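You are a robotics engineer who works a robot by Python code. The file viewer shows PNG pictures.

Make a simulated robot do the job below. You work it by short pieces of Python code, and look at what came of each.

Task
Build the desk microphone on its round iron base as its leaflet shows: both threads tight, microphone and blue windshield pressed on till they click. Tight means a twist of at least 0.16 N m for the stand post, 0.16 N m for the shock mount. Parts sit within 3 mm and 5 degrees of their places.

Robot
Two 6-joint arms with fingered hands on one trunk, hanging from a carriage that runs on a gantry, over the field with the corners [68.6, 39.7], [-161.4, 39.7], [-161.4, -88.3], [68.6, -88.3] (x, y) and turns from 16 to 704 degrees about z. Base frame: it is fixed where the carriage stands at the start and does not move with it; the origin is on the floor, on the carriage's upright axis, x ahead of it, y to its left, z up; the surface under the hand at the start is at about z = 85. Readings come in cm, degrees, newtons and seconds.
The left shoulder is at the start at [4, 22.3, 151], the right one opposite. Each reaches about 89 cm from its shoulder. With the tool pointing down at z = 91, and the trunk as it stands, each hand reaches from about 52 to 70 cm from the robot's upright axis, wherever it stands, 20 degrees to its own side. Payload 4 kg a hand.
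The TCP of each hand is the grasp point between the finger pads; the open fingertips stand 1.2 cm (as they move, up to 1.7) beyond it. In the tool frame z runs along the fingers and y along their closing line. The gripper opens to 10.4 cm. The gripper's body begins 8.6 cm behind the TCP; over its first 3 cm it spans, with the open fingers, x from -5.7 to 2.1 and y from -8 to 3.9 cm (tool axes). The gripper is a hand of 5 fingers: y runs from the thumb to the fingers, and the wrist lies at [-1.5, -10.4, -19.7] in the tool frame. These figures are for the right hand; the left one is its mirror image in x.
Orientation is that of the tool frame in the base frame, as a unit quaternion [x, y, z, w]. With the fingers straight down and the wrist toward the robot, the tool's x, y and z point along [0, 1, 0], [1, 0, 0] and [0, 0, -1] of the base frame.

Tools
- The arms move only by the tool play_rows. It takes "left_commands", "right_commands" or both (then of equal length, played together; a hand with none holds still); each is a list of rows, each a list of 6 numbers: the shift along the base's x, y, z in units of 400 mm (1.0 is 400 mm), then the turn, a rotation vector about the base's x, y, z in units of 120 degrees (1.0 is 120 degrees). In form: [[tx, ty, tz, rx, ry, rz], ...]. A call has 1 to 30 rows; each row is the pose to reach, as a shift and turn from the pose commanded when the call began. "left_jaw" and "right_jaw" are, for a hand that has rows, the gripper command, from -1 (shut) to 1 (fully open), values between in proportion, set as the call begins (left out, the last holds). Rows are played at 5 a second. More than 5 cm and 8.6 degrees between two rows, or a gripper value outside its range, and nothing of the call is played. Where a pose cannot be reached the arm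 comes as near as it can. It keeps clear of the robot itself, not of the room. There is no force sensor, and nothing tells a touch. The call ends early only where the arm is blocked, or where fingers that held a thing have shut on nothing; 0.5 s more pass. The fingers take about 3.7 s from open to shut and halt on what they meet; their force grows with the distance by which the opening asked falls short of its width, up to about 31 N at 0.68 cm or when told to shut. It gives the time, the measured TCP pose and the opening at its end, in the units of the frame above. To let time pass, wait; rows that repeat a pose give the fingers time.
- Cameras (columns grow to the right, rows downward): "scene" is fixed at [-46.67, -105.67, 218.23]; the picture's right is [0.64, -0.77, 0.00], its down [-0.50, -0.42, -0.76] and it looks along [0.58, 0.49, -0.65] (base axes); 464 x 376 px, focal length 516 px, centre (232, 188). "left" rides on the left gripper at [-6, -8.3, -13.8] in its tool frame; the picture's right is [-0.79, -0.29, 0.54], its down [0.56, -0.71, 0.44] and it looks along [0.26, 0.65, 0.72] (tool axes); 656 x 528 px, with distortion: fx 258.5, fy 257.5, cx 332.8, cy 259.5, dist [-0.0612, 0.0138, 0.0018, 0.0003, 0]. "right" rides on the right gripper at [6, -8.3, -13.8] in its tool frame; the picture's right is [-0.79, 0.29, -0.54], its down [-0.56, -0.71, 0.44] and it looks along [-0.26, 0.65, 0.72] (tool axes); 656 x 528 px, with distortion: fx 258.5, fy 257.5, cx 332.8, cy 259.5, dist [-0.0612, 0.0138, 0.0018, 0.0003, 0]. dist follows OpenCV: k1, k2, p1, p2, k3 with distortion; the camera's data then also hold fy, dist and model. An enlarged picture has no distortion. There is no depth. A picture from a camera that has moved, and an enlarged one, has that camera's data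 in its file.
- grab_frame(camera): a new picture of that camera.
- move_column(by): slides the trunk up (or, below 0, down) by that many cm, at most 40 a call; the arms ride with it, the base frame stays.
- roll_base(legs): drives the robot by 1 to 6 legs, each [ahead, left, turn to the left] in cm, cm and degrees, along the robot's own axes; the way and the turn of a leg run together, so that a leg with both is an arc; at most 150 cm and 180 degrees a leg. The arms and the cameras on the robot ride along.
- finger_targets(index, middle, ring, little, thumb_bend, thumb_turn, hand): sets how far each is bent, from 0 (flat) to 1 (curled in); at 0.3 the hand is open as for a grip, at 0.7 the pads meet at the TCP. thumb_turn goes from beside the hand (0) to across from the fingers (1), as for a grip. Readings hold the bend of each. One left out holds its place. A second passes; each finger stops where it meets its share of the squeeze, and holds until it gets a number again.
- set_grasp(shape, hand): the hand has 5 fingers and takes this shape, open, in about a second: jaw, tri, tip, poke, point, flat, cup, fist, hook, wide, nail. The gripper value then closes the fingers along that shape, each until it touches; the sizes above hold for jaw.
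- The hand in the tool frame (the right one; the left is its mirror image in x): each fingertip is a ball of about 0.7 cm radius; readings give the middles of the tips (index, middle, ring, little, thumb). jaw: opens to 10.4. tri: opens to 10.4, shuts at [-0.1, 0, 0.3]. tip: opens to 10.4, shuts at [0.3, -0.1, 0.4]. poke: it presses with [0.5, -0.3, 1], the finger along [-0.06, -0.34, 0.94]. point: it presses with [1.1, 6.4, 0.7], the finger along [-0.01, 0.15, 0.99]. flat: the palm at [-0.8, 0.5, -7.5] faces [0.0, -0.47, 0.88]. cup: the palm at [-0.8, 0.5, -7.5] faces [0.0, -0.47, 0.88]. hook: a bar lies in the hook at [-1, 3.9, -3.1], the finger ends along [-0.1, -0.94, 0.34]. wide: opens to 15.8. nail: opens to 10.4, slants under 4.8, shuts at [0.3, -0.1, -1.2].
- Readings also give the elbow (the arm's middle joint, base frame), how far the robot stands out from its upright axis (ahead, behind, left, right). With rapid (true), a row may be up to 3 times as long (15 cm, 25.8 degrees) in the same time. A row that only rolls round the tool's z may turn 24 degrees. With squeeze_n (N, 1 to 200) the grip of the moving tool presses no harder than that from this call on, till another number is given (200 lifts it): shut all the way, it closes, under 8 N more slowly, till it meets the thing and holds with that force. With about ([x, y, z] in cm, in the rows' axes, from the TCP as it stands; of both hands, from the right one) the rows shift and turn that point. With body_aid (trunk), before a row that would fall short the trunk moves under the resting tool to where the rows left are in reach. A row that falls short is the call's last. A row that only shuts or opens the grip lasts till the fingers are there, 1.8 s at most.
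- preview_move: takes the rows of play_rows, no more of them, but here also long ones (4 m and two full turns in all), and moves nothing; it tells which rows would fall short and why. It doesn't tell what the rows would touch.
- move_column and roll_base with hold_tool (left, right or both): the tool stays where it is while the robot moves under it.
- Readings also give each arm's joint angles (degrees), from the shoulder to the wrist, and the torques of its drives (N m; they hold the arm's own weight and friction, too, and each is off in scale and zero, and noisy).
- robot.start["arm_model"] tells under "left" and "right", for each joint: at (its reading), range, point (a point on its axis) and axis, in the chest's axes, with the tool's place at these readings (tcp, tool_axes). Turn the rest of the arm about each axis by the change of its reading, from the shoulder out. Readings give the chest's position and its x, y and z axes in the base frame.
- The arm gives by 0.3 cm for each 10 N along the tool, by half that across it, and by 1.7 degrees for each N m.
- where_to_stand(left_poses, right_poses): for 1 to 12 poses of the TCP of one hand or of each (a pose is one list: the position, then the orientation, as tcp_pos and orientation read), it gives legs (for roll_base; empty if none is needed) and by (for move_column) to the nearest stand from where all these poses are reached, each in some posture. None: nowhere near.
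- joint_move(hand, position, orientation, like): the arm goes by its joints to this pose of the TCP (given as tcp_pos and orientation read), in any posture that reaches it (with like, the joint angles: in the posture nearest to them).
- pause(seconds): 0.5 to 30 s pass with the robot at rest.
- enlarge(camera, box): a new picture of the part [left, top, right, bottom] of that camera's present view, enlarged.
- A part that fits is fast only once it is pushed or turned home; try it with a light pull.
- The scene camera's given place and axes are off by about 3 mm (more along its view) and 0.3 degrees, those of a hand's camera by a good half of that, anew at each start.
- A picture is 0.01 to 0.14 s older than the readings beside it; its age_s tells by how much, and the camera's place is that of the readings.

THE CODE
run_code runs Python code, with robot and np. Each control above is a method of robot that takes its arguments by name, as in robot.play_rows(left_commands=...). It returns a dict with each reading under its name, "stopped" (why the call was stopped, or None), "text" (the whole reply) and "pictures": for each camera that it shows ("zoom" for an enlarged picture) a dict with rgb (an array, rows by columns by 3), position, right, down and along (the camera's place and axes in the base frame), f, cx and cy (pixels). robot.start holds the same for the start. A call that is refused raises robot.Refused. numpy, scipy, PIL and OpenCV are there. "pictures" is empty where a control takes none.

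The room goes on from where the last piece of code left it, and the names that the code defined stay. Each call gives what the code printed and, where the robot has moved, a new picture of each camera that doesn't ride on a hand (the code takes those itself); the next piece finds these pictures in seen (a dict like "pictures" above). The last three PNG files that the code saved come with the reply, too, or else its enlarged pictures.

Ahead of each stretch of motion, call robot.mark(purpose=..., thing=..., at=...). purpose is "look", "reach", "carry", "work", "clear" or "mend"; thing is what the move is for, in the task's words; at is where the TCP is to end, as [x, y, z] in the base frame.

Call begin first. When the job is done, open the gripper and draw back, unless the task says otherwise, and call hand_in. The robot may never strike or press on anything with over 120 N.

Request:
begin()

```text
The code runs in /workdir/runs/start0.
time: 0.0
left_tcp_pos: [59.3, 42.44, 104.45]
left_orientation: [0.707, 0.707, 0.0, 0.0]
left_gripper_width: 10.38
left_shape: jaw
left_bend: [0.3, 0.3, 0.3, 0.3, 0.3, 0.98]
left_fingertips: [[-1.16, 5.83, 0.29], [0.97, 5.93, 0.36], [3.08, 5.88, -0.01], [5.51, 5.46, -1.86], [0.0, -5.93, 0.21]]
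left_joint angles: [21.2, 20.6, 0.0, 77.8, 22.3, -62.8, -4.8]
left_joint torques: [16.15, 5.95, -0.67, 7.61, -0.85, 0.83, 0.0]
left_elbow: [18.6, 34.44, 121.97]
right_tcp_pos: [46.6, -44.14, 117.08]
right_orientation: [0.707, 0.707, 0.0, 0.0]
right_gripper_width: 10.36
right_shape: jaw
right_bend: [0.3, 0.3, 0.3, 0.3, 0.3, 0.98]
right_fingertips: [[1.08, 5.83, 0.25], [-1.02, 5.91, 0.43], [-3.05, 5.96, -0.05], [-5.51, 5.49, -1.69], [0.0, -5.91, 0.19]]
right_joint angles: [-5.1, 53.6, 0.0, 119.2, 40.0, -68.3, 25.0]
right_joint torques: [7.79, 13.31, 0.02, 5.02, -1.07, 0.63, 0.04]
right_elbow: [5.02, -49.71, 130.44]
trunk travel left (down, up): [-68.3, 11.7]
robot x, y, heading: [-0.11, 0.06, -0.1]
stands out: [66.8, 9.4, 48.7, 58.0]
chest position: [0.03, -0.01, 150.9]
chest axes: [[1.0, 0.0, 0.0], [0.0, 1.0, 0.0], [0.0, 0.0, 1.0]]
at 0 s; pictures: scene
```

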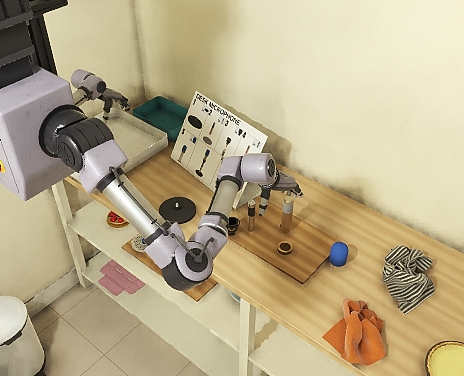

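```python
from PIL import Image
import json
print(robot.start.keys())
print(json.dumps(robot.start['arm_model']))
def save(p,name):
    Image.fromarray(np.asarray(p['rgb']).astype(np.uint8)).save(name)
r=robot.enlarge(camera='scene',box=[165,85,275,200]); print(r['text']); print({k:v for k,v in r['pictures']['zoom'].items() if k!='rgb'}); save(r['pictures']['zoom'],'a.png')
r=robot.grab_frame(camera='left'); L0=r['pictures']['left'];save(L0,'b.png'); print({k:v for k,v in L0.items() if k!='rgb'})
r=robot.grab_frame(camera='right'); R0=r['pictures']['right'];save(R0,'c.png');print({k:v for k,v in R0.items() if k!='rgb'})
```

```text
dict_keys(['stopped', 'text', 'time', 'left_tcp_pos', 'left_orientation', 'left_gripper_width', 'left_shape', 'left_bend', 'left_fingertips', 'left_joint angles', 'left_joint torques', 'left_elbow', 'right_tcp_pos', 'right_orientation', 'right_gripper_width', 'right_shape', 'right_bend', 'right_fingertips', 'right_joint angles', 'right_joint torques', 'right_elbow', 'trunk travel left (down, up)', 'robot x, y, heading', 'stands out', 'chest position', 'chest axes', 'pictures', 'arm_model'])
{"left": {"at": [21.18, 20.58, 0.0, 77.77, 22.35, -62.79, -4.8], "range": [[-66.0, 170.0], [-23.0, 147.0], [0.0, 0.0], [2.0, 144.0], [-164.0, 164.0], [-115.0, 115.0], [-172.0, 172.0]], "point": [[4.0, 15.24, 0.0], [4.0, 22.3, 0.0], [7.49, 25.93, -9.01], [18.46, 34.39, -28.95], [28.58, 36.17, -30.1], [48.81, 43.97, -26.88], [52.12, 43.97, -31.28]], "axis": [[0.0, -1.0, 0.0], [0.9325, 0.0, 0.3613], [0.0, 0.0, 0.0], [0.127, -0.9362, -0.3277], [-0.983, -0.0745, -0.1681], [0.0669, -0.9965, 0.0504], [-0.6018, 0.0, 0.7987]], "slides": [false, false, false, false, false, false, false], "tcp": [59.25, 42.47, -46.61], "tool_axes": [[-0.0001, 1.0, 0.0], [1.0, 0.0001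, 0.0], [0.0, 0.0, -1.0]]}, "right": {"at": [-5.08, 53.57, 0.0, 119.18, 40.01, -68.3, 24.97], "range": [[-66.0, 170.0], [-23.0, 147.0], [0.0, 0.0], [2.0, 144.0], [-164.0, 164.0], [-115.0, 115.0], [-172.0, 172.0]], "point": [[4.0, -15.23, 0.0], [4.0, -22.3, 0.0], [3.46, -30.61, -6.1], [5.2, -49.99, -20.62], [15.38, -48.24, -20.23], [36.3, -45.67, -14.21], [39.61, -45.67, -18.6]], "axis": [[0.0, -1.0, 0.0], [-0.9961, 0.0, 0.0886], [0.0, 0.0, 0.0], [0.0713, -0.5938, 0.8015], [0.8953, 0.3923, 0.211], [0.3374, -0.9064, 0.2541], [0.6014, -0.0001, -0.7989]], "slides": [false, false, false, false, false, false, false], "tcp": [46.73, -44.17, -33.94], "tool_axes": [[-0.0001, 1.0, -0.0002], [1.0, 0.0001, -0.0005], [-0.0005, -0.0002, -1.0]]}}
3.27 times; it has an f, cx and cy of its own
{'position': array([ -46.67, -105.67,  218.23]), 'right': array([ 0.6413, -0.7673,  0.    ]), 'down': array([-0.4994, -0.4173, -0.7592]), 'along': array([ 0.5826,  0.4869, -0.6508]), 'f': 1688.8, 'cx': 271.2, 'cy': 336.8, 'age_s': 0.047}
{'position': array([ 51.04,  36.39, 118.21]), 'right': array([-0.2881, -0.7889, -0.5428]), 'down': array([-0.7057,  0.5581, -0.4364]), 'along': array([ 0.6472,  0.2574, -0.7175]), 'f': 258.5, 'cx': 332.8, 'cy': 259.5, 'fy': 257.5, 'dist': array([-0.0612,  0.0138,  0.0018,  0.0003,  0.    ]), 'model': 'radial', 'age_s': 0.045}
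{'position': array([ 38.46, -38.27, 130.97]), 'right': array([ 0.2904, -0.789 ,  0.5415]), 'down': array([-0.7061, -0.5585, -0.4353]), 'along': array([ 0.6458, -0.2559, -0.7193]), 'f': 258.5, 'cx': 332.8, 'cy': 259.5, 'fy': 257.5, 'dist': array([-0.0612,  0.0138,  0.0018,  0.0003,  0.    ]), 'model': 'radial', 'age_s': 0.028}
at 0 s; pictures: a.png, b.png, c.png
```

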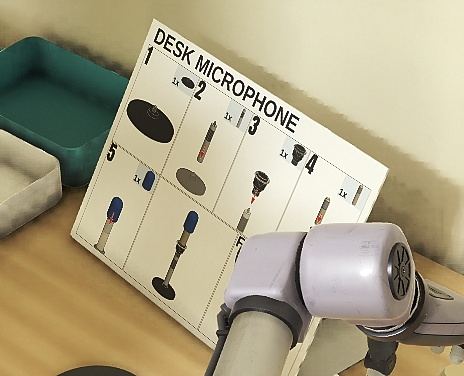

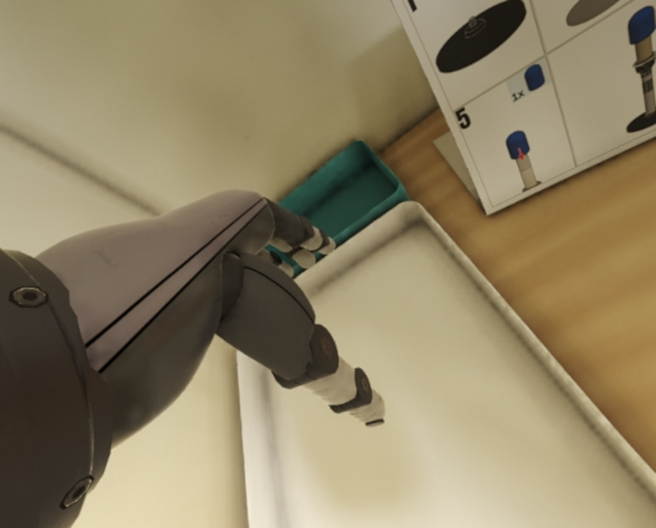

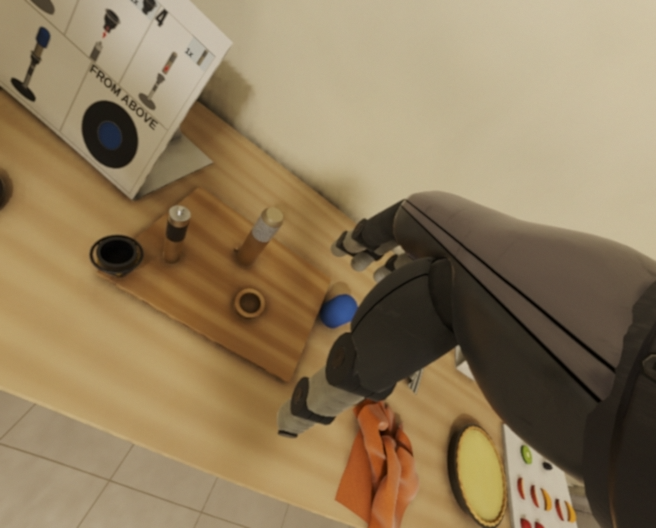

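```python
def zoom(cam,box,name,scale=2):
    r=robot.enlarge(camera=cam,box=box); p=r['pictures']['zoom']
    im=Image.fromarray(np.asarray(p['rgb']).astype(np.uint8))
    if scale!=1: im=im.resize((im.width*scale,im.height*scale),Image.LANCZOS)
    im.save(name); return p
zoom('scene',[185,100,235,150],'a.png')
zoom('scene',[220,115,270,165],'b.png')
zoom('right',[0,0,240,200],'c.png')
```

```text
at 0 s; pictures: a.png, b.png, c.png
```

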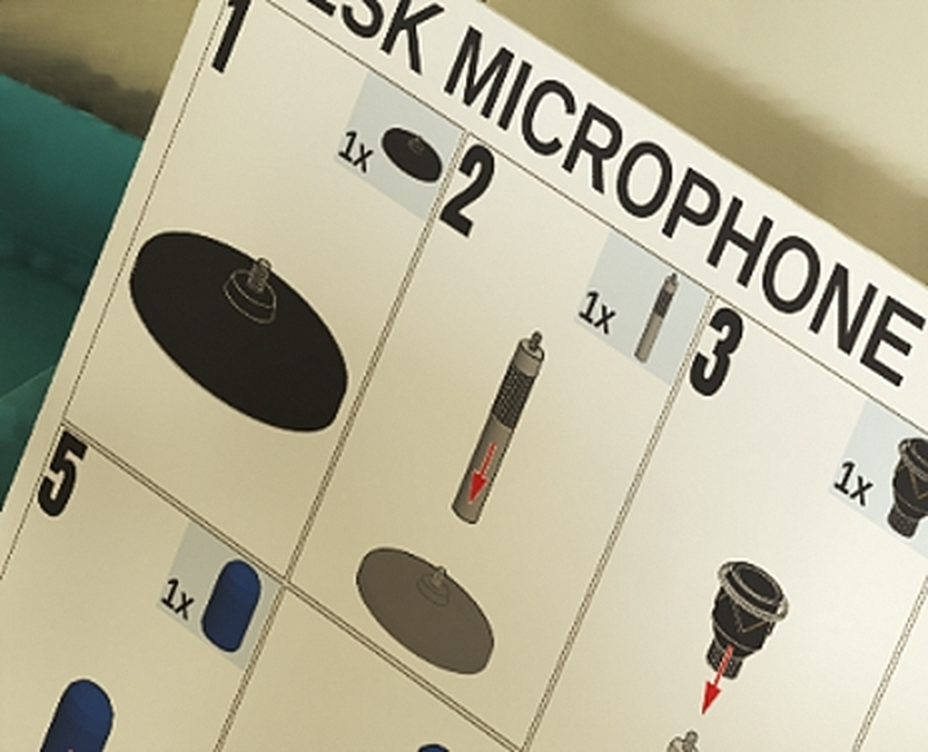

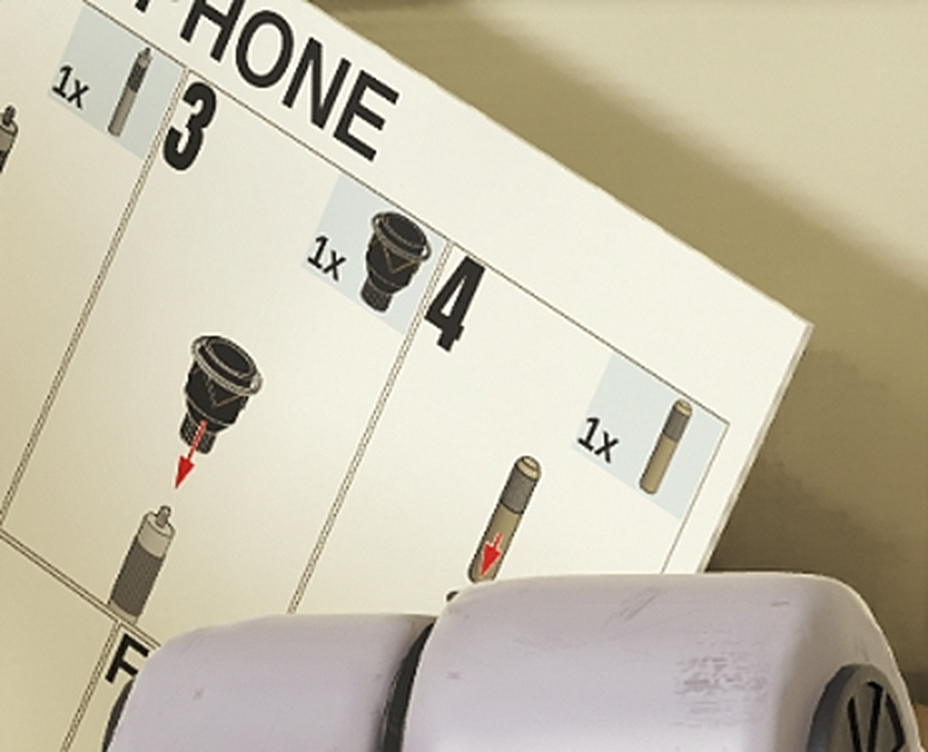

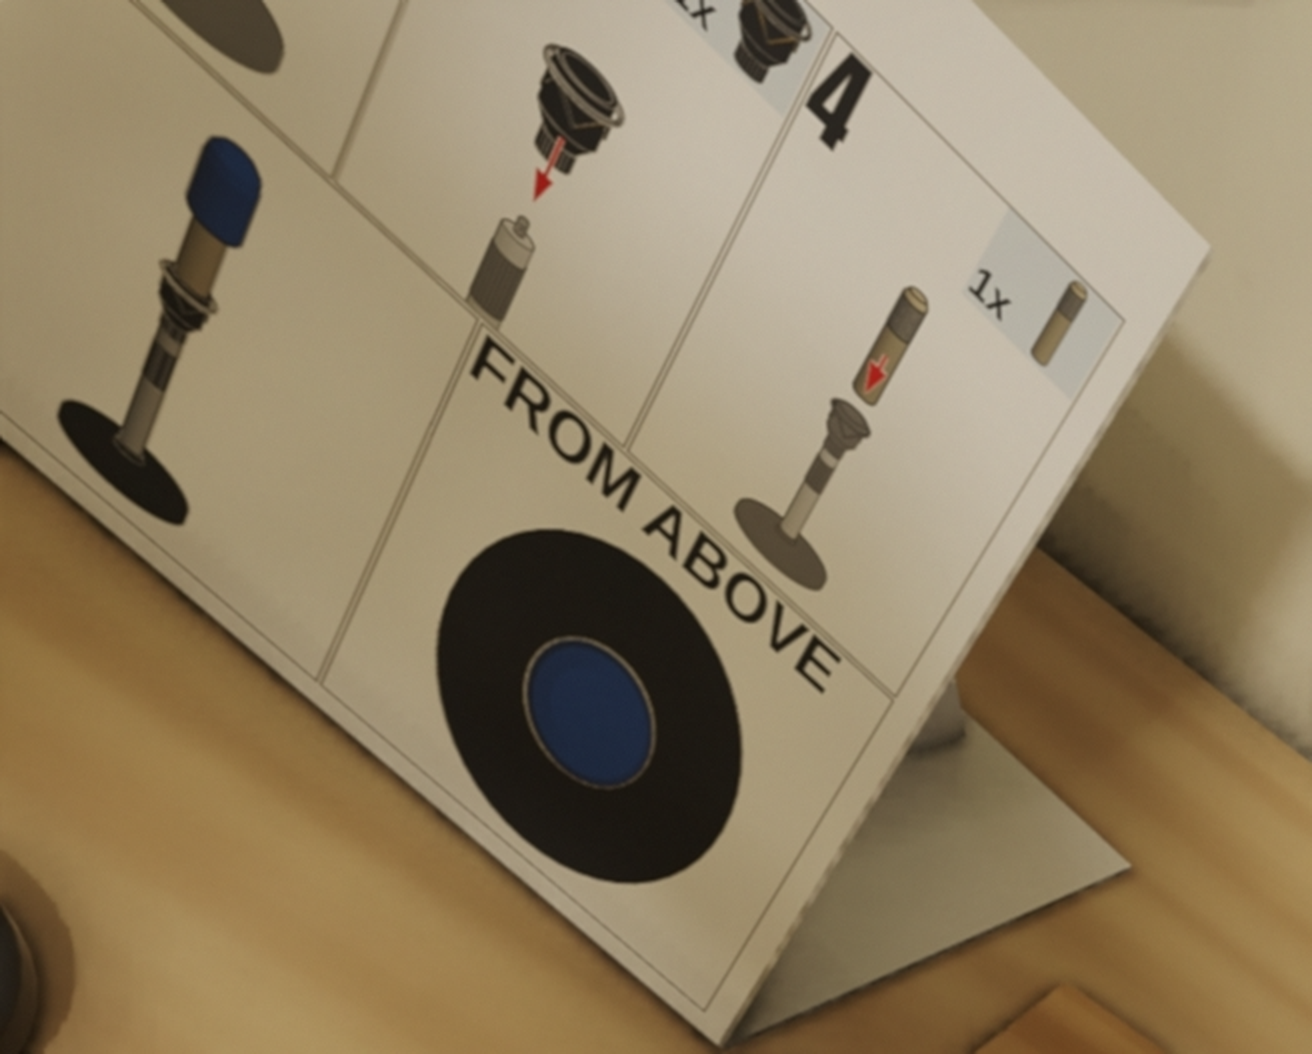

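```python
Z1=zoom('right',[80,180,220,290],'a.png')
Z2=zoom('right',[210,190,380,340],'b.png')
Z3=zoom('scene',[150,180,220,240],'c.png')
```

```text
at 0 s; pictures: a.png, b.png, c.png
```

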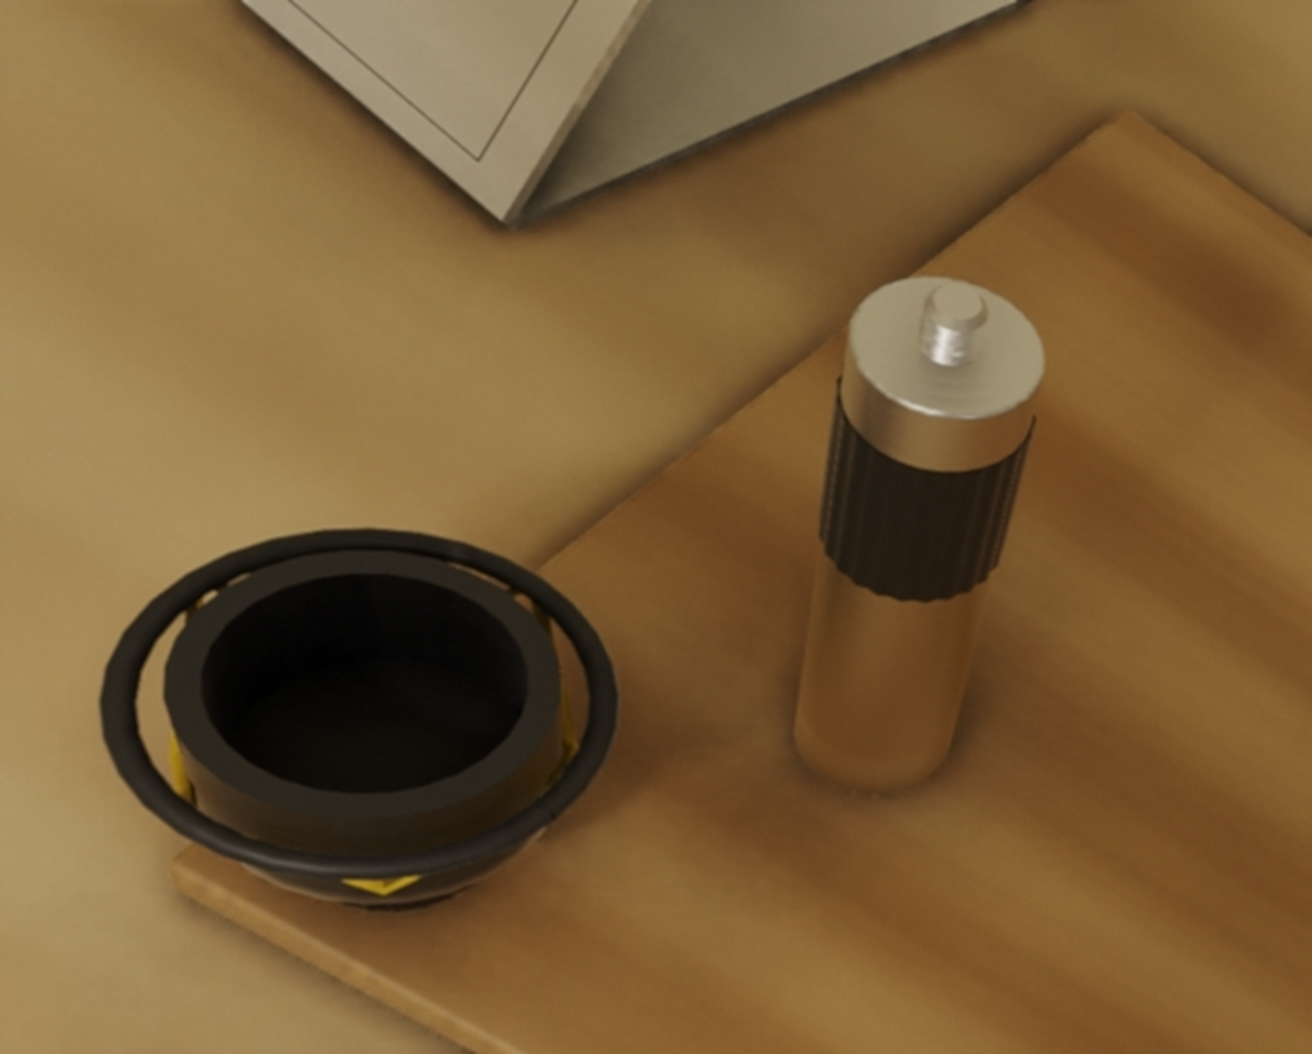

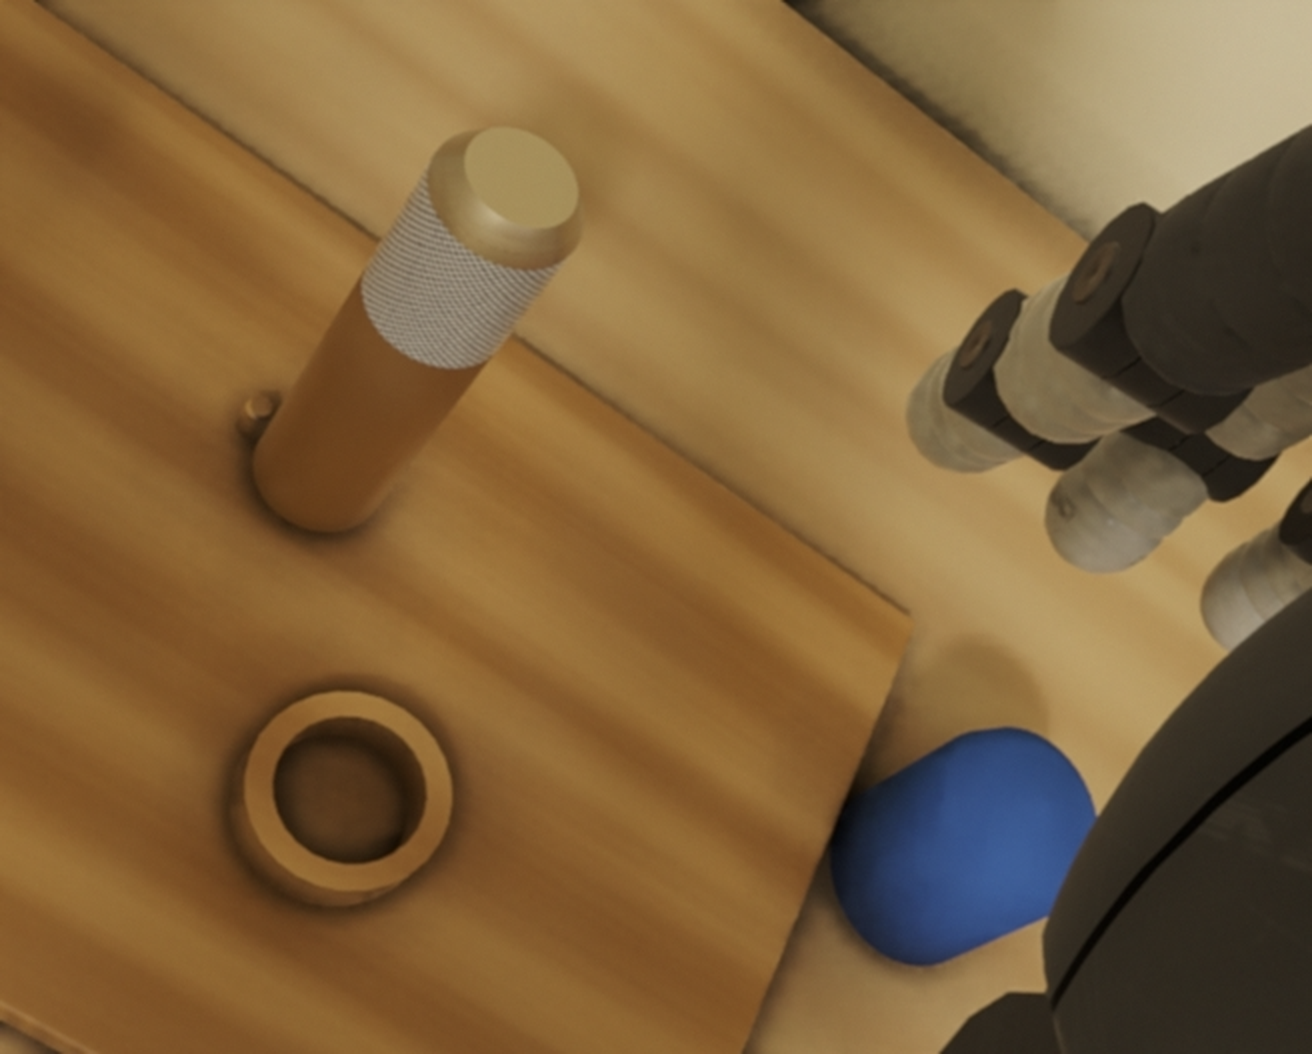

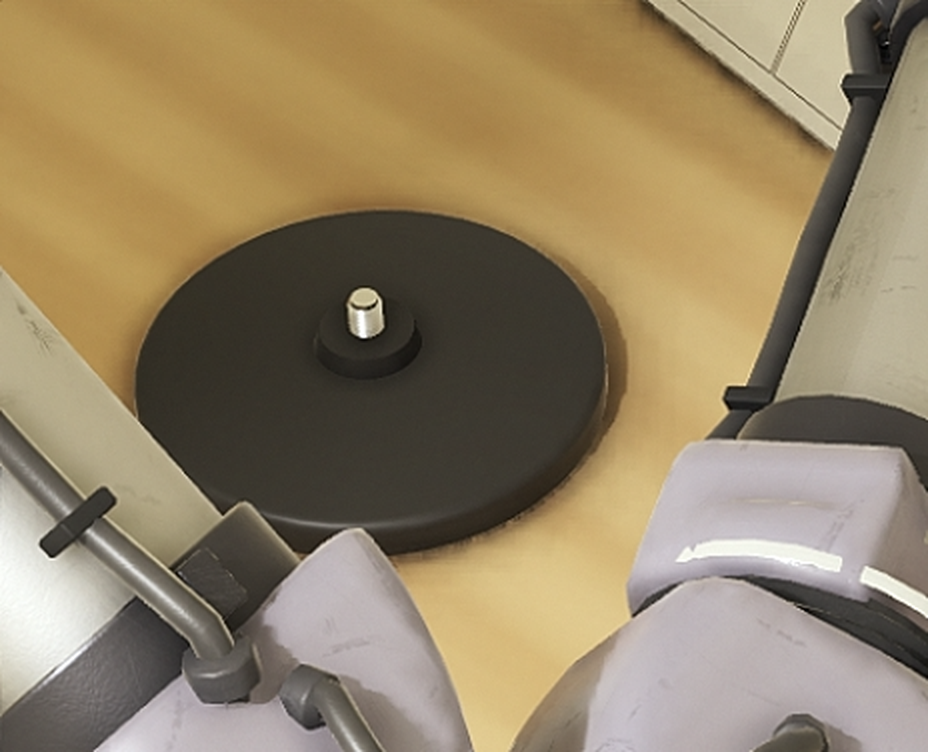

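```python
Z4=zoom('scene',[215,185,285,245],'a.png')
Z5=zoom('scene',[265,185,360,275],'b.png')
Z6=zoom('scene',[100,170,250,310],'c.png')
```

```text
at 0 s; pictures: a.png, b.png, c.png
```

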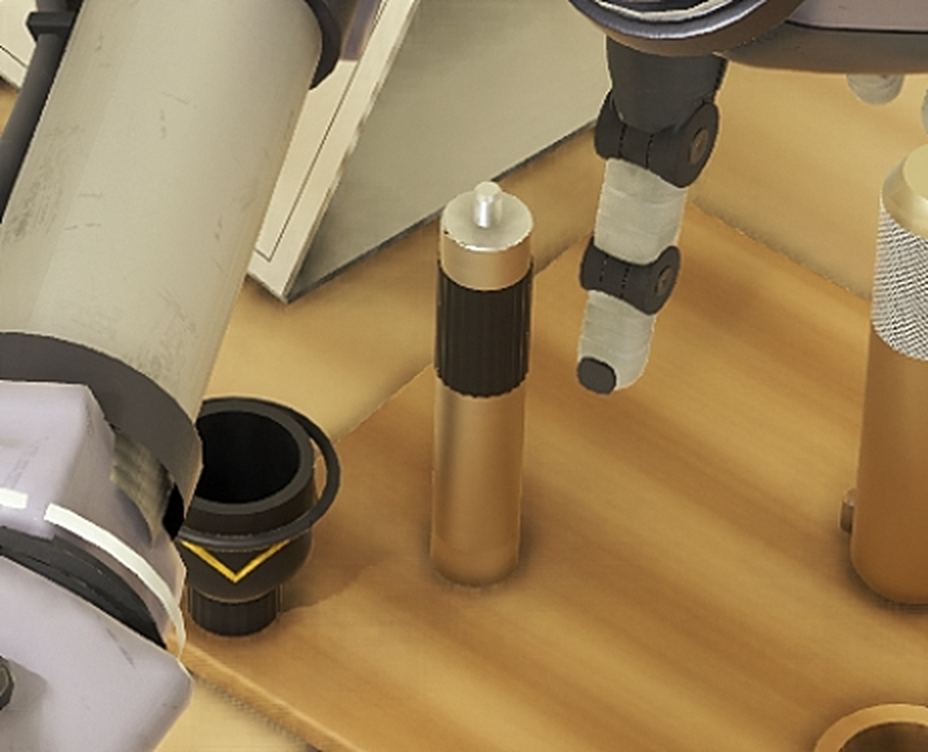

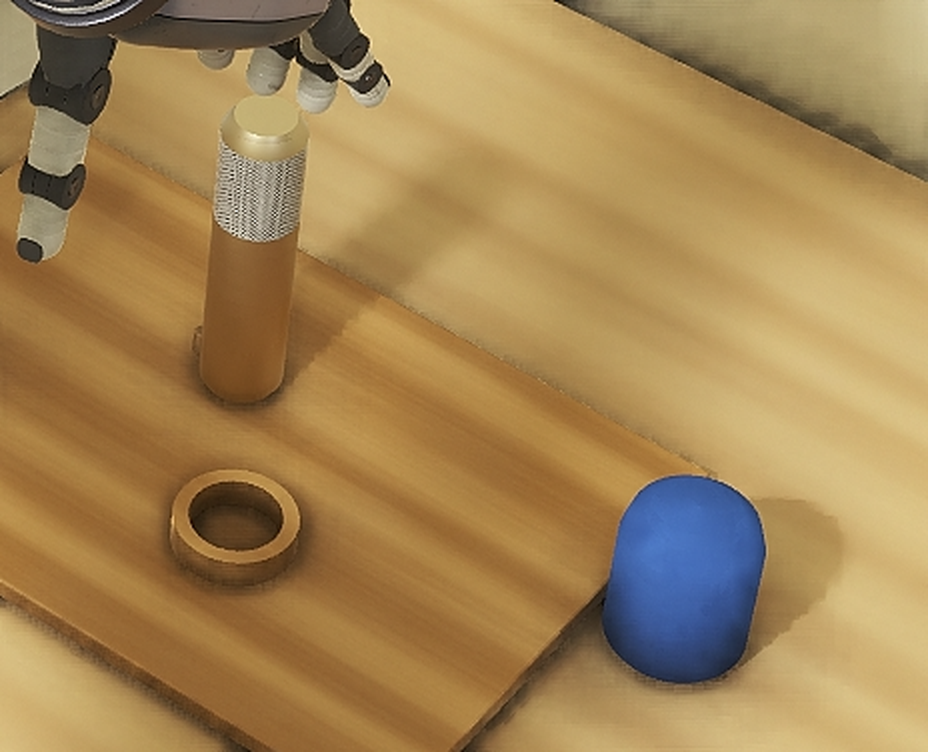

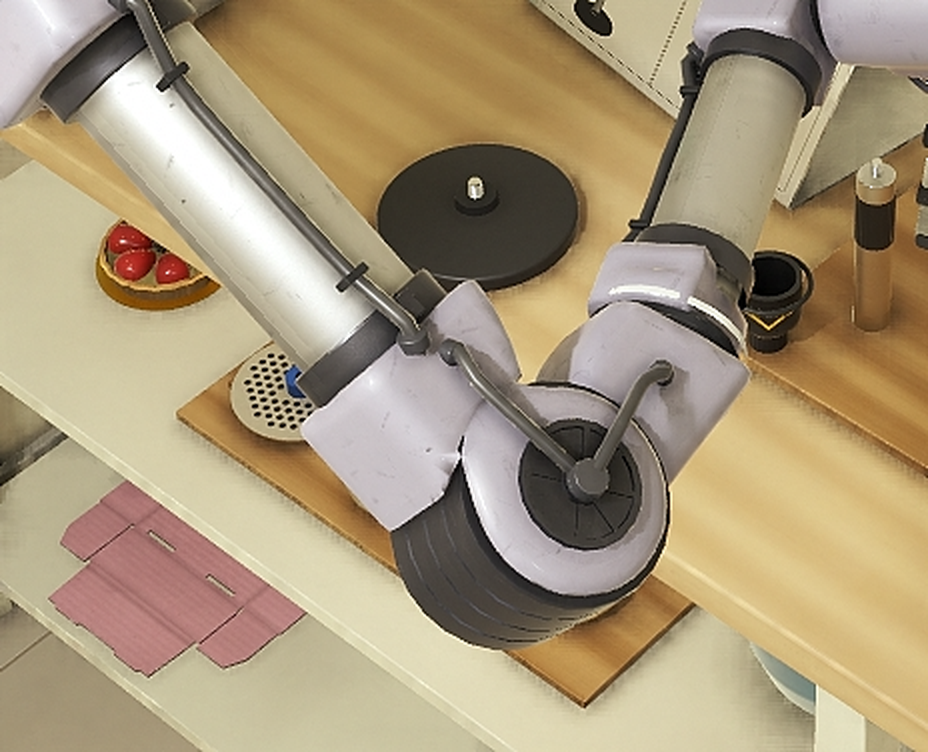

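```python
import cv2
from scipy.spatial.transform import Rotation as Rot
np.set_printoptions(precision=2,suppress=True,linewidth=150)
def ray(p,u,v,s=2):
    u/=s;v/=s
    if 'dist' in p and p.get('dist') is not None:
        K=np.array([[p['f'],0,p['cx']],[0,p['fy'],p['cy']],[0,0,1]])
        x,y=cv2.undistortPoints(np.array([[[u,v]]],float),K,np.array(p['dist']))[0,0]
    else:
        x=(u-p['cx'])/p['f'];y=(v-p['cy'])/p.get('fy',p['f'])
    d=np.array(p['along'])+x*np.array(p['right'])+y*np.array(p['down'])
    return np.array(p['position'],float),d/np.linalg.norm(d)
def tri(*rs):
    A=np.zeros((3,3));b=np.zeros(3)
    for o,d in rs:
        M=np.eye(3)-np.outer(d,d);A+=M;b+=M@o
    x=np.linalg.solve(A,b)
    return x,[round(float(np.linalg.norm(np.cross(x-o,d))),2) for o,d in rs]
def onz(r,z):
    o,d=r;return o+d*(z-o[2])/d[2]
def proj(p,X,s=2):
    X=np.atleast_2d(X)-np.array(p['position'])
    c=np.stack([X@p['right'],X@p['down'],X@p['along']],1)
    if p.get('dist') is not None:
        K=np.array([[p['f'],0,p['cx']],[0,p['fy'],p['cy']],[0,0,1]])
        return cv2.projectPoints(c,np.zeros(3),np.zeros(3),K,np.array(p['dist']))[0][:,0]*s
    return np.stack([c[:,0]/c[:,2]*p['f']+p['cx'],c[:,1]/c[:,2]*p.get('fy',p['f'])+p['cy']],1)*s
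for Z in (Z1,Z2,Z3,Z4,Z5): print({k:v for k,v in Z.items() if k!='rgb'})
print('post stud top',tri(ray(Z1,957,301),ray(Z4,488,189)))
print('post top',tri(ray(Z1,946,347),ray(Z4,487,219)))
print('post bottom',tri(ray(Z1,874,735),ray(Z4,475,558)))
print('mount top',tri(ray(Z1,364,680),ray(Z4,240,456)))
print('mic top',tri(ray(Z2,521,177),ray(Z5,267,115)))
print('mic bottom',tri(ray(Z2,322,470),ray(Z5,242,372)))
print('ring top',tri(ray(Z2,349,790),ray(Z5,236,516)))
print('board corner',tri(ray(Z2,910,615),ray(Z5,716,472)))
print('board corner2',tri(ray(Z1,1126,112),ray(Z4,680,192)))
print('leaflet corner',tri(ray(Z1,510,226),ray(Z4,287,302)))
print('shield top',tri(ray(Z2,1010,815),ray(Z5,695,520)))
for z in (85,86,87,88,89): print(z,onz(ray(Z3,364,297),z),onz(ray(Z3,371,368),z))
```

```text
{'position': array([ 38.46, -38.27, 130.97]), 'right': array([ 0.29, -0.79,  0.54]), 'down': array([-0.71, -0.56, -0.44]), 'along': array([ 0.65, -0.26, -0.72]), 'f': 1105.7, 'cx': 1144.3, 'cy': 377.7, 'age_s': 0.028}
{'position': array([ 38.46, -38.27, 130.97]), 'right': array([ 0.29, -0.79,  0.54]), 'down': array([-0.71, -0.56, -0.44]), 'along': array([ 0.65, -0.26, -0.72]), 'f': 888.9, 'cx': 461.4, 'cy': 244.9, 'age_s': 0.028}
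{'position': array([ -46.67, -105.67,  218.23]), 'right': array([ 0.64, -0.77,  0.  ]), 'down': array([-0.5 , -0.42, -0.76]), 'along': array([ 0.58,  0.49, -0.65]), 'f': 3236.9, 'cx': 526.5, 'cy': 50.1, 'age_s': 0.047}
{'position': array([ -46.67, -105.67,  218.23]), 'right': array([ 0.64, -0.77,  0.  ]), 'down': array([-0.5 , -0.42, -0.76]), 'along': array([ 0.58,  0.49, -0.65]), 'f': 3236.9, 'cx': 119.2, 'cy': 18.8, 'age_s': 0.047}
{'position': array([ -46.67, -105.67,  218.23]), 'right': array([ 0.64, -0.77,  0.  ]), 'down': array([-0.5 , -0.42, -0.76]), 'along': array([ 0.58,  0.49, -0.65]), 'f': 2157.9, 'cx': -104.3, 'cy': 12.5, 'age_s': 0.047}
post stud top (array([ 56.7 , -28.21, 102.41]), [0.18, 0.18])
post top (array([ 56.72, -28.18, 101.28]), [0.16, 0.16])
post bottom (array([ 57.35, -27.75,  87.6 ]), [0.22, 0.22])
mount top (array([ 51.81, -23.64,  93.12]), [0.17, 0.17])
mic top (array([ 64.57, -37.51, 102.75]), [0.09, 0.09])
mic bottom (array([ 64.92, -37.42,  88.04]), [0.11, 0.11])
ring top (array([ 57.28, -42.41,  88.81]), [0.04, 0.04])
board corner (array([ 73.56, -55.34,  86.72]), [0.19, 0.19])
board corner2 (array([ 74.18, -21.98,  86.4 ]), [0.2, 0.2])
leaflet corner (array([ 62.69, -16.53,  86.9 ]), [0.29, 0.29])
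shield top (array([ 65.34, -58.23,  92.44]), [0.33, 0.33])
85 [52.02  4.23 85.  ] [49.88  1.83 85.  ]
86 [51.28  3.41 86.  ] [49.15  1.03 86.  ]
87 [50.54  2.58 87.  ] [48.43  0.22 87.  ]
88 [49.8   1.76 88.  ] [47.71 -0.59 88.  ]
89 [49.06  0.93 89.  ] [46.98 -1.39 89.  ]
at 0 s; pictures: none, as the robot has not moved
```

```python
from scipy.optimize import least_squares
AM=robot.start['arm_model']
def fk(h,q,full=False):
    m=AM[h];T=np.eye(4);pts=[];axs=[]
    for i in range(7):
        a=np.array(m['axis'][i]);p=np.array(m['point'][i])
        pts.append(T[:3,:3]@p+T[:3,3]);axs.append(T[:3,:3]@a)
        if np.linalg.norm(a)<.5: continue
        R=Rot.from_rotvec(a/np.linalg.norm(a)*np.radians(q[i]-m['at'][i])).as_matrix()
        S=np.eye(4);S[:3,:3]=R;S[:3,3]=p-R@p;T=T@S
    P=T[:3,:3]@m['tcp']+T[:3,3];R=T[:3,:3]@np.array(m['tool_axes']).T
    return (P,R,np.array(pts),np.array(axs)) if full else (P,R)
IDX=[0,1,3,4,5,6]
def ik(h,P,R,q0,chest=(0,0,150.9)):
    rg=np.array(AM[h]['range'])[IDX]
    def f(x):
        q=np.zeros(7);q[IDX]=x;p,r=fk(h,q)
        return np.r_[p+chest-P,20*Rot.from_matrix(r@R.T).as_rotvec()]
    s=least_squares(f,np.clip(np.array(q0)[IDX],rg[:,0]+.01,rg[:,1]-.01),bounds=(rg[:,0],rg[:,1]))
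    q=np.zeros(7);q[IDX]=s.x;return q,np.linalg.norm(s.fun)
RD=np.array([[0,1,0],[1,0,0],[0,0,-1.]]).T
def Rz(a): return Rot.from_euler('z',a,degrees=True).as_matrix()
for chest in [(0,0,150.9),(0,0,160)]:
  print(chest)
  for sg in (1,-1):
    q=AM['right']['at']
    for a in range(0,221,20):
        q,e=ik('right',np.array([49.3,1.3,100]),Rz(sg*a)@RD,q,chest)
        print(sg*a,q.round(0),round(e,2),(fk('right',q,True)[2][3]+chest).round(0))
        if e>.5:break
S0=robot.start['pictures']['scene']
print('leaflet TR',tri(ray(S0,268,136,1),ray(R0,232,43,1)),'BL',tri(ray(S0,171,156,1),ray(L0,488,215,1)))
for i in range(5):
    r=robot.grab_frame(camera='scene');print(r.keys() if i==0 else '',r.get('right_joint torques'))
```

```text
(0, 0, 150.9)
0 [ 10. -23.   0.  82.  -4. -61.  -5.] 8.83 [ 13.  -9. 120.]
0 [ 10. -23.   0.  82.  -4. -61.  -5.] 8.83 [ 13.  -9. 120.]
(0, 0, 160)
0 [ 11. -23.   0.  60. -17. -37.   6.] 6.06 [ 13.  -9. 130.]
0 [ 11. -23.   0.  60. -17. -37.   6.] 6.06 [ 13.  -9. 130.]
leaflet TR (array([ 78.78, -18.12, 111.72]), [0.49, 0.49]) BL (array([70.43, 25.78, 86.66]), [0.07, 0.07])
dict_keys(['stopped', 'text', 'taken', 'pictures']) None
 None
 None
 None
 None
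at 0 s; pictures: none, as the robot has not moved
```

```python
import time
def rotm(a,t):
    K=np.array([[0,-a[2],a[1]],[a[2],0,-a[0]],[-a[1],a[0],0]]);return np.eye(3)+np.sin(t)*K+(1-np.cos(t))*K@K
MM={h:dict(a=[np.array(AM[h]['axis'][i])/np.linalg.norm(AM[h]['axis'][i]) for i in IDX],p=[np.array(AM[h]['point'][i]) for i in IDX],at=np.array(AM[h]['at'])[IDX],rg=np.array(AM[h]['range'])[IDX],tcp=np.array(AM[h]['tcp']),R=Rot.from_matrix(np.array(AM[h]['tool_axes']).T).as_matrix()) for h in AM}
def fk6(h,x):
    m=MM[h];R=np.eye(3);t=np.zeros(3);pts=[];axs=[]
    for i in range(6):
        pts.append(R@m['p'][i]+t);axs.append(R@m['a'][i])
        r=rotm(m['a'][i],np.radians(x[i]-m['at'][i]));t=t+R@(m['p'][i]-r@m['p'][i]);R=R@r
    return R@m['tcp']+t,R@m['R'],np.array(pts),np.array(axs)
def jac(h,x):
    p,r,pts,axs=fk6(h,x);return np.vstack([np.cross(axs,p-pts).T,axs.T])
def ik6(h,P,R,x0,n=30):
    x=np.array(x0,float);rg=MM[h]['rg']
    for k in range(n):
        p,r,pts,axs=fk6(h,x)
        e=np.r_[P-p,20*cv2.Rodrigues(R@r.T)[0].ravel()]
        if np.linalg.norm(e)<.01:break
        J=np.vstack([np.cross(axs,p-pts).T,20*axs.T])
        d=np.degrees(np.linalg.solve(J.T@J+.5*np.eye(6),J.T@e));d*=min(1,25/np.abs(d).max())
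        x=np.clip(x+d,rg[:,0]+1,rg[:,1]-1)
    return x,np.linalg.norm(e)
def yawrange(h,P):
    best=None
    for a0 in (0,-40,40,-80,80):
        x,e=ik6(h,P,Rz(a0)@RD,MM[h]['at'])
        if e<.05:best=a0;break
    if best is None:return None
    out=[]
    for sg in (-1,1):
        y=x;a=best
        while abs(a)<260:
            y2,e=ik6(h,P,Rz(a+sg*10)@RD,y,12)
            if e>.05 or np.abs(y2-y).max()>45:break
            y=y2;a+=sg*10
        out.append(a)
    return tuple(out)
t0=time.time()
for dz in (-62,-51,-40):
    print('dz',dz)
    for X in (25,32,40,48,56):
        print(X,[ (Y,yawrange('right',np.array([X,Y,dz]))) for Y in (0,-8,-15,-22,-30,-38)])
print(time.time()-t0)
```

```text
dz -62
25 [(0, None), (-8, (50, 140)), (-15, (10, 140)), (-22, (-60, 140)), (-30, (-160, 140)), (-38, (-160, 150))]
32 [(0, None), (-8, (40, 160)), (-15, (0, 170)), (-22, (-160, 140)), (-30, (-160, 140)), (-38, (-170, 150))]
40 [(0, None), (-8, (30, 190)), (-15, (-20, 180)), (-22, (-160, 170)), (-30, (-160, 160)), (-38, (-170, 160))]
48 [(0, (60, 110)), (-8, (10, 120)), (-15, (-110, 120)), (-22, (-120, 120)), (-30, (-130, 100)), (-38, (-130, 80))]
56 [(0, (30, 60)), (-8, (-50, 70)), (-15, (-70, 70)), (-22, (-80, 70)), (-30, (-80, 60)), (-38, (-80, 40))]
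dz -51
25 [(0, None), (-8, None), (-15, (40, 100)), (-22, (0, 110)), (-30, (-130, 120)), (-38, (-120, 130))]
32 [(0, None), (-8, (80, 100)), (-15, (30, 100)), (-22, (-10, 110)), (-30, (-120, 110)), (-38, (-120, 120))]
40 [(0, None), (-8, (60, 110)), (-15, (20, 100)), (-22, (-30, 100)), (-30, (-120, 110)), (-38, (-120, 110))]
48 [(0, None), (-8, (40, 140)), (-15, (0, 120)), (-22, (-130, 110)), (-30, (-130, 110)), (-38, (-150, 130))]
56 [(0, (60, 110)), (-8, (20, 110)), (-15, (-30, 110)), (-22, (-120, 110)), (-30, (-130, 100)), (-38, (-120, 80))]
dz -40
25 [(0, None), (-8, None), (-15, None), (-22, None), (-30, None), (-38, (-90, -50))]
32 [(0, None), (-8, None), (-15, None), (-22, (40, 100)), (-30, (-100, 110)), (-38, (-90, -10))]
40 [(0, None), (-8, None), (-15, (40, 70)), (-22, (0, 90)), (-30, (-100, 100)), (-38, (-90, 100))]
48 [(0, None), (-8, (60, 80)), (-15, (20, 80)), (-22, (-30, 90)), (-30, (-100, 90)), (-38, (-100, 90))]
56 [(0, (80, 130)), (-8, (40, 110)), (-15, (0, 100)), (-22, (-110, 100)), (-30, (-110, 100)), (-38, (-120, 110))]
1.7550773620605469
at 0 s; pictures: none, as the robot has not moved
```

```python
def Rax(ax,a): return Rot.from_euler(ax,a,degrees=True).as_matrix()
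print('wall floor',onz(ray(S0,30,312,1),0),onz(ray(S0,75,276,1),0))
print('bench back',onz(ray(Z5,555,0),85.5),onz(ray(Z5,927,180),85.5),'front',onz(ray(Z6,690,565),85.5),onz(ray(Z6,10,118),85.5))
print('white tray',onz(ray(L0,415,203,1),90),onz(ray(L0,655,480,1),90),onz(ray(S0,166,135,1),90))
def leftpose(B,yaw,tilt,r=5.3):
    R=Rz(yaw)@Rax('y',-tilt)@RD
    tip=np.array([B[0],B[1],87.4])-Rz(yaw)@np.array([r,0,0])
    return tip-R@np.array([1,10.6,-1.9]),R
for cz in (151,146):
 for X in (44,48,52,56):
  for Y in (-18,-20,-22,-24):
    ok=[]
    for yaw in (-60,-70,-80,-90,-100):
        for tilt in (0,12):
            P,R=leftpose((X,Y),yaw,tilt)
            x,e=ik6('left',P-[0,0,cz],R,[30,-15,40,60,-50,0])
            if e>.05: x,e=ik6('left',P-[0,0,cz],R,[30,-15,40,-60,-50,0])
            if e<.05: ok.append((yaw,tilt,int(x[1]),int(x[2])))
    print(cz,X,Y,yawrange('right',np.array([X,Y,99.5-cz])),yawrange('right',np.array([X,Y,107-cz])),ok)
```

```text
wall floor [ 8.84 74.24  0.  ] [37.97 75.88  0.  ]
bench back [ 96.85 -33.07  85.5 ] [ 96.89 -52.81  85.5 ] front [ 35.07 -30.93  85.5 ] [34.79 34.59 85.5 ]
white tray [76.28 32.14 90.  ] [45.26 32.03 90.  ] [76.86 34.84 90.  ]
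151 44 -18 (-10, 110) (10, 90) [(-70, 12, -19, 66), (-80, 12, -16, 56), (-90, 0, -19, 51), (-90, 12, -13, 35), (-100, 0, -17, 27)]
151 44 -20 (-30, 110) (-10, 90) [(-70, 12, -21, 64), (-80, 12, -17, 53), (-90, 0, -21, 48), (-90, 12, -15, 31)]
151 44 -22 (-130, 110) (-20, 90) [(-80, 12, -19, 50), (-90, 12, -16, 21)]
151 44 -24 (-130, 110) (-40, 90) [(-80, 12, -21, 47)]
151 48 -18 (-20, 120) (0, 90) [(-60, 12, -21, 65), (-70, 12, -17, 57), (-80, 0, -20, 53), (-80, 12, -14, 41), (-90, 0, -17, 33)]
151 48 -20 (-60, 120) (-20, 90) [(-70, 12, -19, 54), (-80, 12, -16, 38), (-90, 0, -19, 27)]
151 48 -22 (-140, 120) (-40, 90) [(-70, 12, -21, 51), (-80, 12, -17, 33)]
151 48 -24 (-140, 120) (-110, 90) [(-80, 12, -19, 25)]
151 52 -18 (-150, 150) (-10, 100) [(-60, 12, -19, 56), (-70, 0, -21, 52), (-70, 12, -16, 44), (-80, 0, -18, 36)]
151 52 -20 (-150, 150) (-40, 100) [(-60, 12, -21, 53), (-70, 12, -17, 40), (-80, 0, -19, 31)]
151 52 -22 (-160, 150) (-110, 100) [(-70, 12, -19, 36), (-80, 0, -21, 23)]
151 52 -24 (-160, 140) (-120, 100) [(-70, 12, -20, 30)]
151 56 -18 (-110, 110) (-40, 140) [(-60, 12, -18, 43), (-70, 0, -19, 36)]
151 56 -20 (-120, 110) (-150, 120) [(-60, 12, -19, 39), (-70, 0, -21, 30)]
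151 56 -22 (-120, 110) (-150, 120) [(-60, 12, -21, 34)]
151 56 -24 (-120, 110) (-150, 120) []
146 44 -18 (0, 100) (10, 80) [(-80, 12, -18, 72), (-90, 12, -16, 59), (-100, 0, -20, 52), (-100, 12, -14, 36)]
146 44 -20 (-10, 100) (0, 80) [(-80, 12, -21, 70), (-90, 12, -18, 57), (-100, 12, -16, 32)]
146 44 -22 (-30, 100) (-10, 80) [(-90, 12, -20, 54), (-100, 12, -17, 24)]
146 44 -24 (-110, 100) (-30, 90) [(-90, 12, -21, 51)]
146 48 -18 (-10, 100) (0, 80) [(-70, 12, -20, 72), (-80, 12, -17, 62), (-90, 0, -20, 55), (-90, 12, -14, 44), (-100, 0, -18, 32)]
146 48 -20 (-20, 100) (-10, 80) [(-80, 12, -19, 60), (-90, 12, -16, 41), (-100, 0, -19, 26)]
146 48 -22 (-120, 100) (-20, 80) [(-80, 12, -20, 57), (-90, 12, -18, 37)]
146 48 -24 (-120, 100) (-50, 90) [(-90, 12, -19, 31)]
146 52 -18 (-20, 110) (-10, 90) [(-70, 12, -18, 63), (-80, 0, -20, 56), (-80, 12, -15, 49), (-90, 0, -18, 37)]
146 52 -20 (-120, 110) (-20, 90) [(-70, 12, -20, 61), (-80, 12, -17, 46), (-90, 0, -19, 33)]
146 52 -22 (-120, 110) (-50, 90) [(-80, 12, -18, 43), (-90, 0, -20, 3)]
146 52 -24 (-120, 110) (-100, 90) [(-80, 12, -20, 38)]
146 56 -18 (-130, 130) (-20, 90) [(-60, 12, -21, 62), (-70, 12, -17, 51), (-80, 0, -18, 40)]
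146 56 -20 (-140, 130) (-50, 90) [(-70, 12, -18, 48), (-80, 0, -20, 36)]
146 56 -22 (-140, 130) (-110, 90) [(-70, 12, -20, 45), (-80, 0, -21, 30)]
146 56 -24 (-140, 130) (-110, 90) []
at 0 s; pictures: none, as the robot has not moved
```

```python
from PIL import ImageDraw
def circ(c,r,n=90,ax=(0,0,1)):
    ax=np.array(ax,float);ax/=np.linalg.norm(ax);u=np.cross(ax,[1,0,0]);u/=np.linalg.norm(u);v=np.cross(ax,u)
    t=np.linspace(0,2*np.pi,n);return np.array(c)+r*(np.outer(np.cos(t),u)+np.outer(np.sin(t),v))
def overlay(p,curves,name,s=2):
    im=Image.fromarray(np.asarray(p['rgb']).astype(np.uint8));im=im.resize((im.width*s,im.height*s),Image.LANCZOS);d=ImageDraw.Draw(im)
    for c in curves:
        for u,v in proj(p,c,s): d.ellipse([u-1,v-1,u+1,v+1],fill=(0,255,0))
    im.save(name)
def fitcirc(p,uv,z):
    P=np.array([onz(ray(p,u,v),z)[:2] for u,v in uv])
    s=least_squares(lambda x:np.linalg.norm(P-x[:2],axis=1)-x[2],np.r_[P.mean(0),2]);return s.x,np.abs(s.fun).max()
print('mount inner',fitcirc(Z1,[(202,690),(365,573),(528,685),(365,792),(250,606),(480,762)],93.1))
print('mount outer',fitcirc(Z1,[(165,690),(365,549),(561,685),(365,818)],93.1))
print('mount ring',fitcirc(Z1,[(118,700),(365,539),(603,700),(365,862)],92.4))
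print('post',fitcirc(Z1,[(848,338),(935,277),(1044,358),(955,417)],101.28))
print('mic top',fitcirc(Z2,[(465,165),(505,127),(578,190),(535,227)],102.75))
for z in (86.5,87,87.5): print('base',z,fitcirc(Z3,[(136,375),(380,209),(604,350),(345,523),(520,478),(200,265)],z))
Z7=zoom('right',[0,140,110,230],'a.png')
overlay(Z7,[circ([*fitcirc(Z3,[(136,375),(380,209),(604,350),(345,523),(520,478),(200,265)],z)[0][:2],z],7.05,400) for z in (86.5,87.5)],'a.png')
st=np.array([-4.8,-17.1]);th=42
def rel(P,cz=151): return Rz(-th)@(np.array(P)-[*st,cz])
for n,P in dict(post=(56.7,-28.2,98),mount=(51.8,-23.6,91),mic=(64.6,-37.5,98.5),shield=(65.3,-58.2,90),micup=(49.3,1.3,123),micdn=(49.3,1.3,118),shup=(49.3,1.3,129),mountup=(49.3,1.3,109),mountdn=(49.3,1.3,106)).items():
    print(n,rel(P),yawrange('right',rel(P)))
```

```text
mount inner (array([ 51.93, -23.85,   1.8 ]), np.float64(0.016615739124413276))
mount outer (array([ 51.94, -23.85,   2.19]), np.float64(0.011259679542225065))
mount ring (array([ 52.  , -23.76,   2.7 ]), np.float64(0.016824263587169597))
post (array([ 56.89, -28.27,   1.16]), np.float64(0.00690446809276235))
mic top (array([ 64.47, -37.53,   1.23]), np.float64(0.0027321330490666096))
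base 86.5 (array([48.98,  0.85,  6.93]), np.float64(0.07146556152084393))
base 87 (array([48.62,  0.45,  6.91]), np.float64(0.07119430493633239))
base 87.5 (array([48.25,  0.04,  6.88]), np.float64(0.07092304679742334))
post [ 38.28 -49.4  -53.  ] (-140, 120)
mount [ 37.71 -42.7  -60.  ] (-180, 150)
mic [ 37.92 -61.6  -52.5 ] (-170, 60)
shield [ 24.59 -77.45 -61.  ] (-110, -30)
micup [ 52.52 -22.53 -28.  ] (-30, 60)
micdn [ 52.52 -22.53 -33.  ] (-40, 70)
shup [ 52.52 -22.53 -22.  ] (-30, 0)
mountup [ 52.52 -22.53 -42.  ] (-110, 90)
mountdn [ 52.52 -22.53 -45.  ] (-120, 100)
at 0 s; pictures: a.png
```

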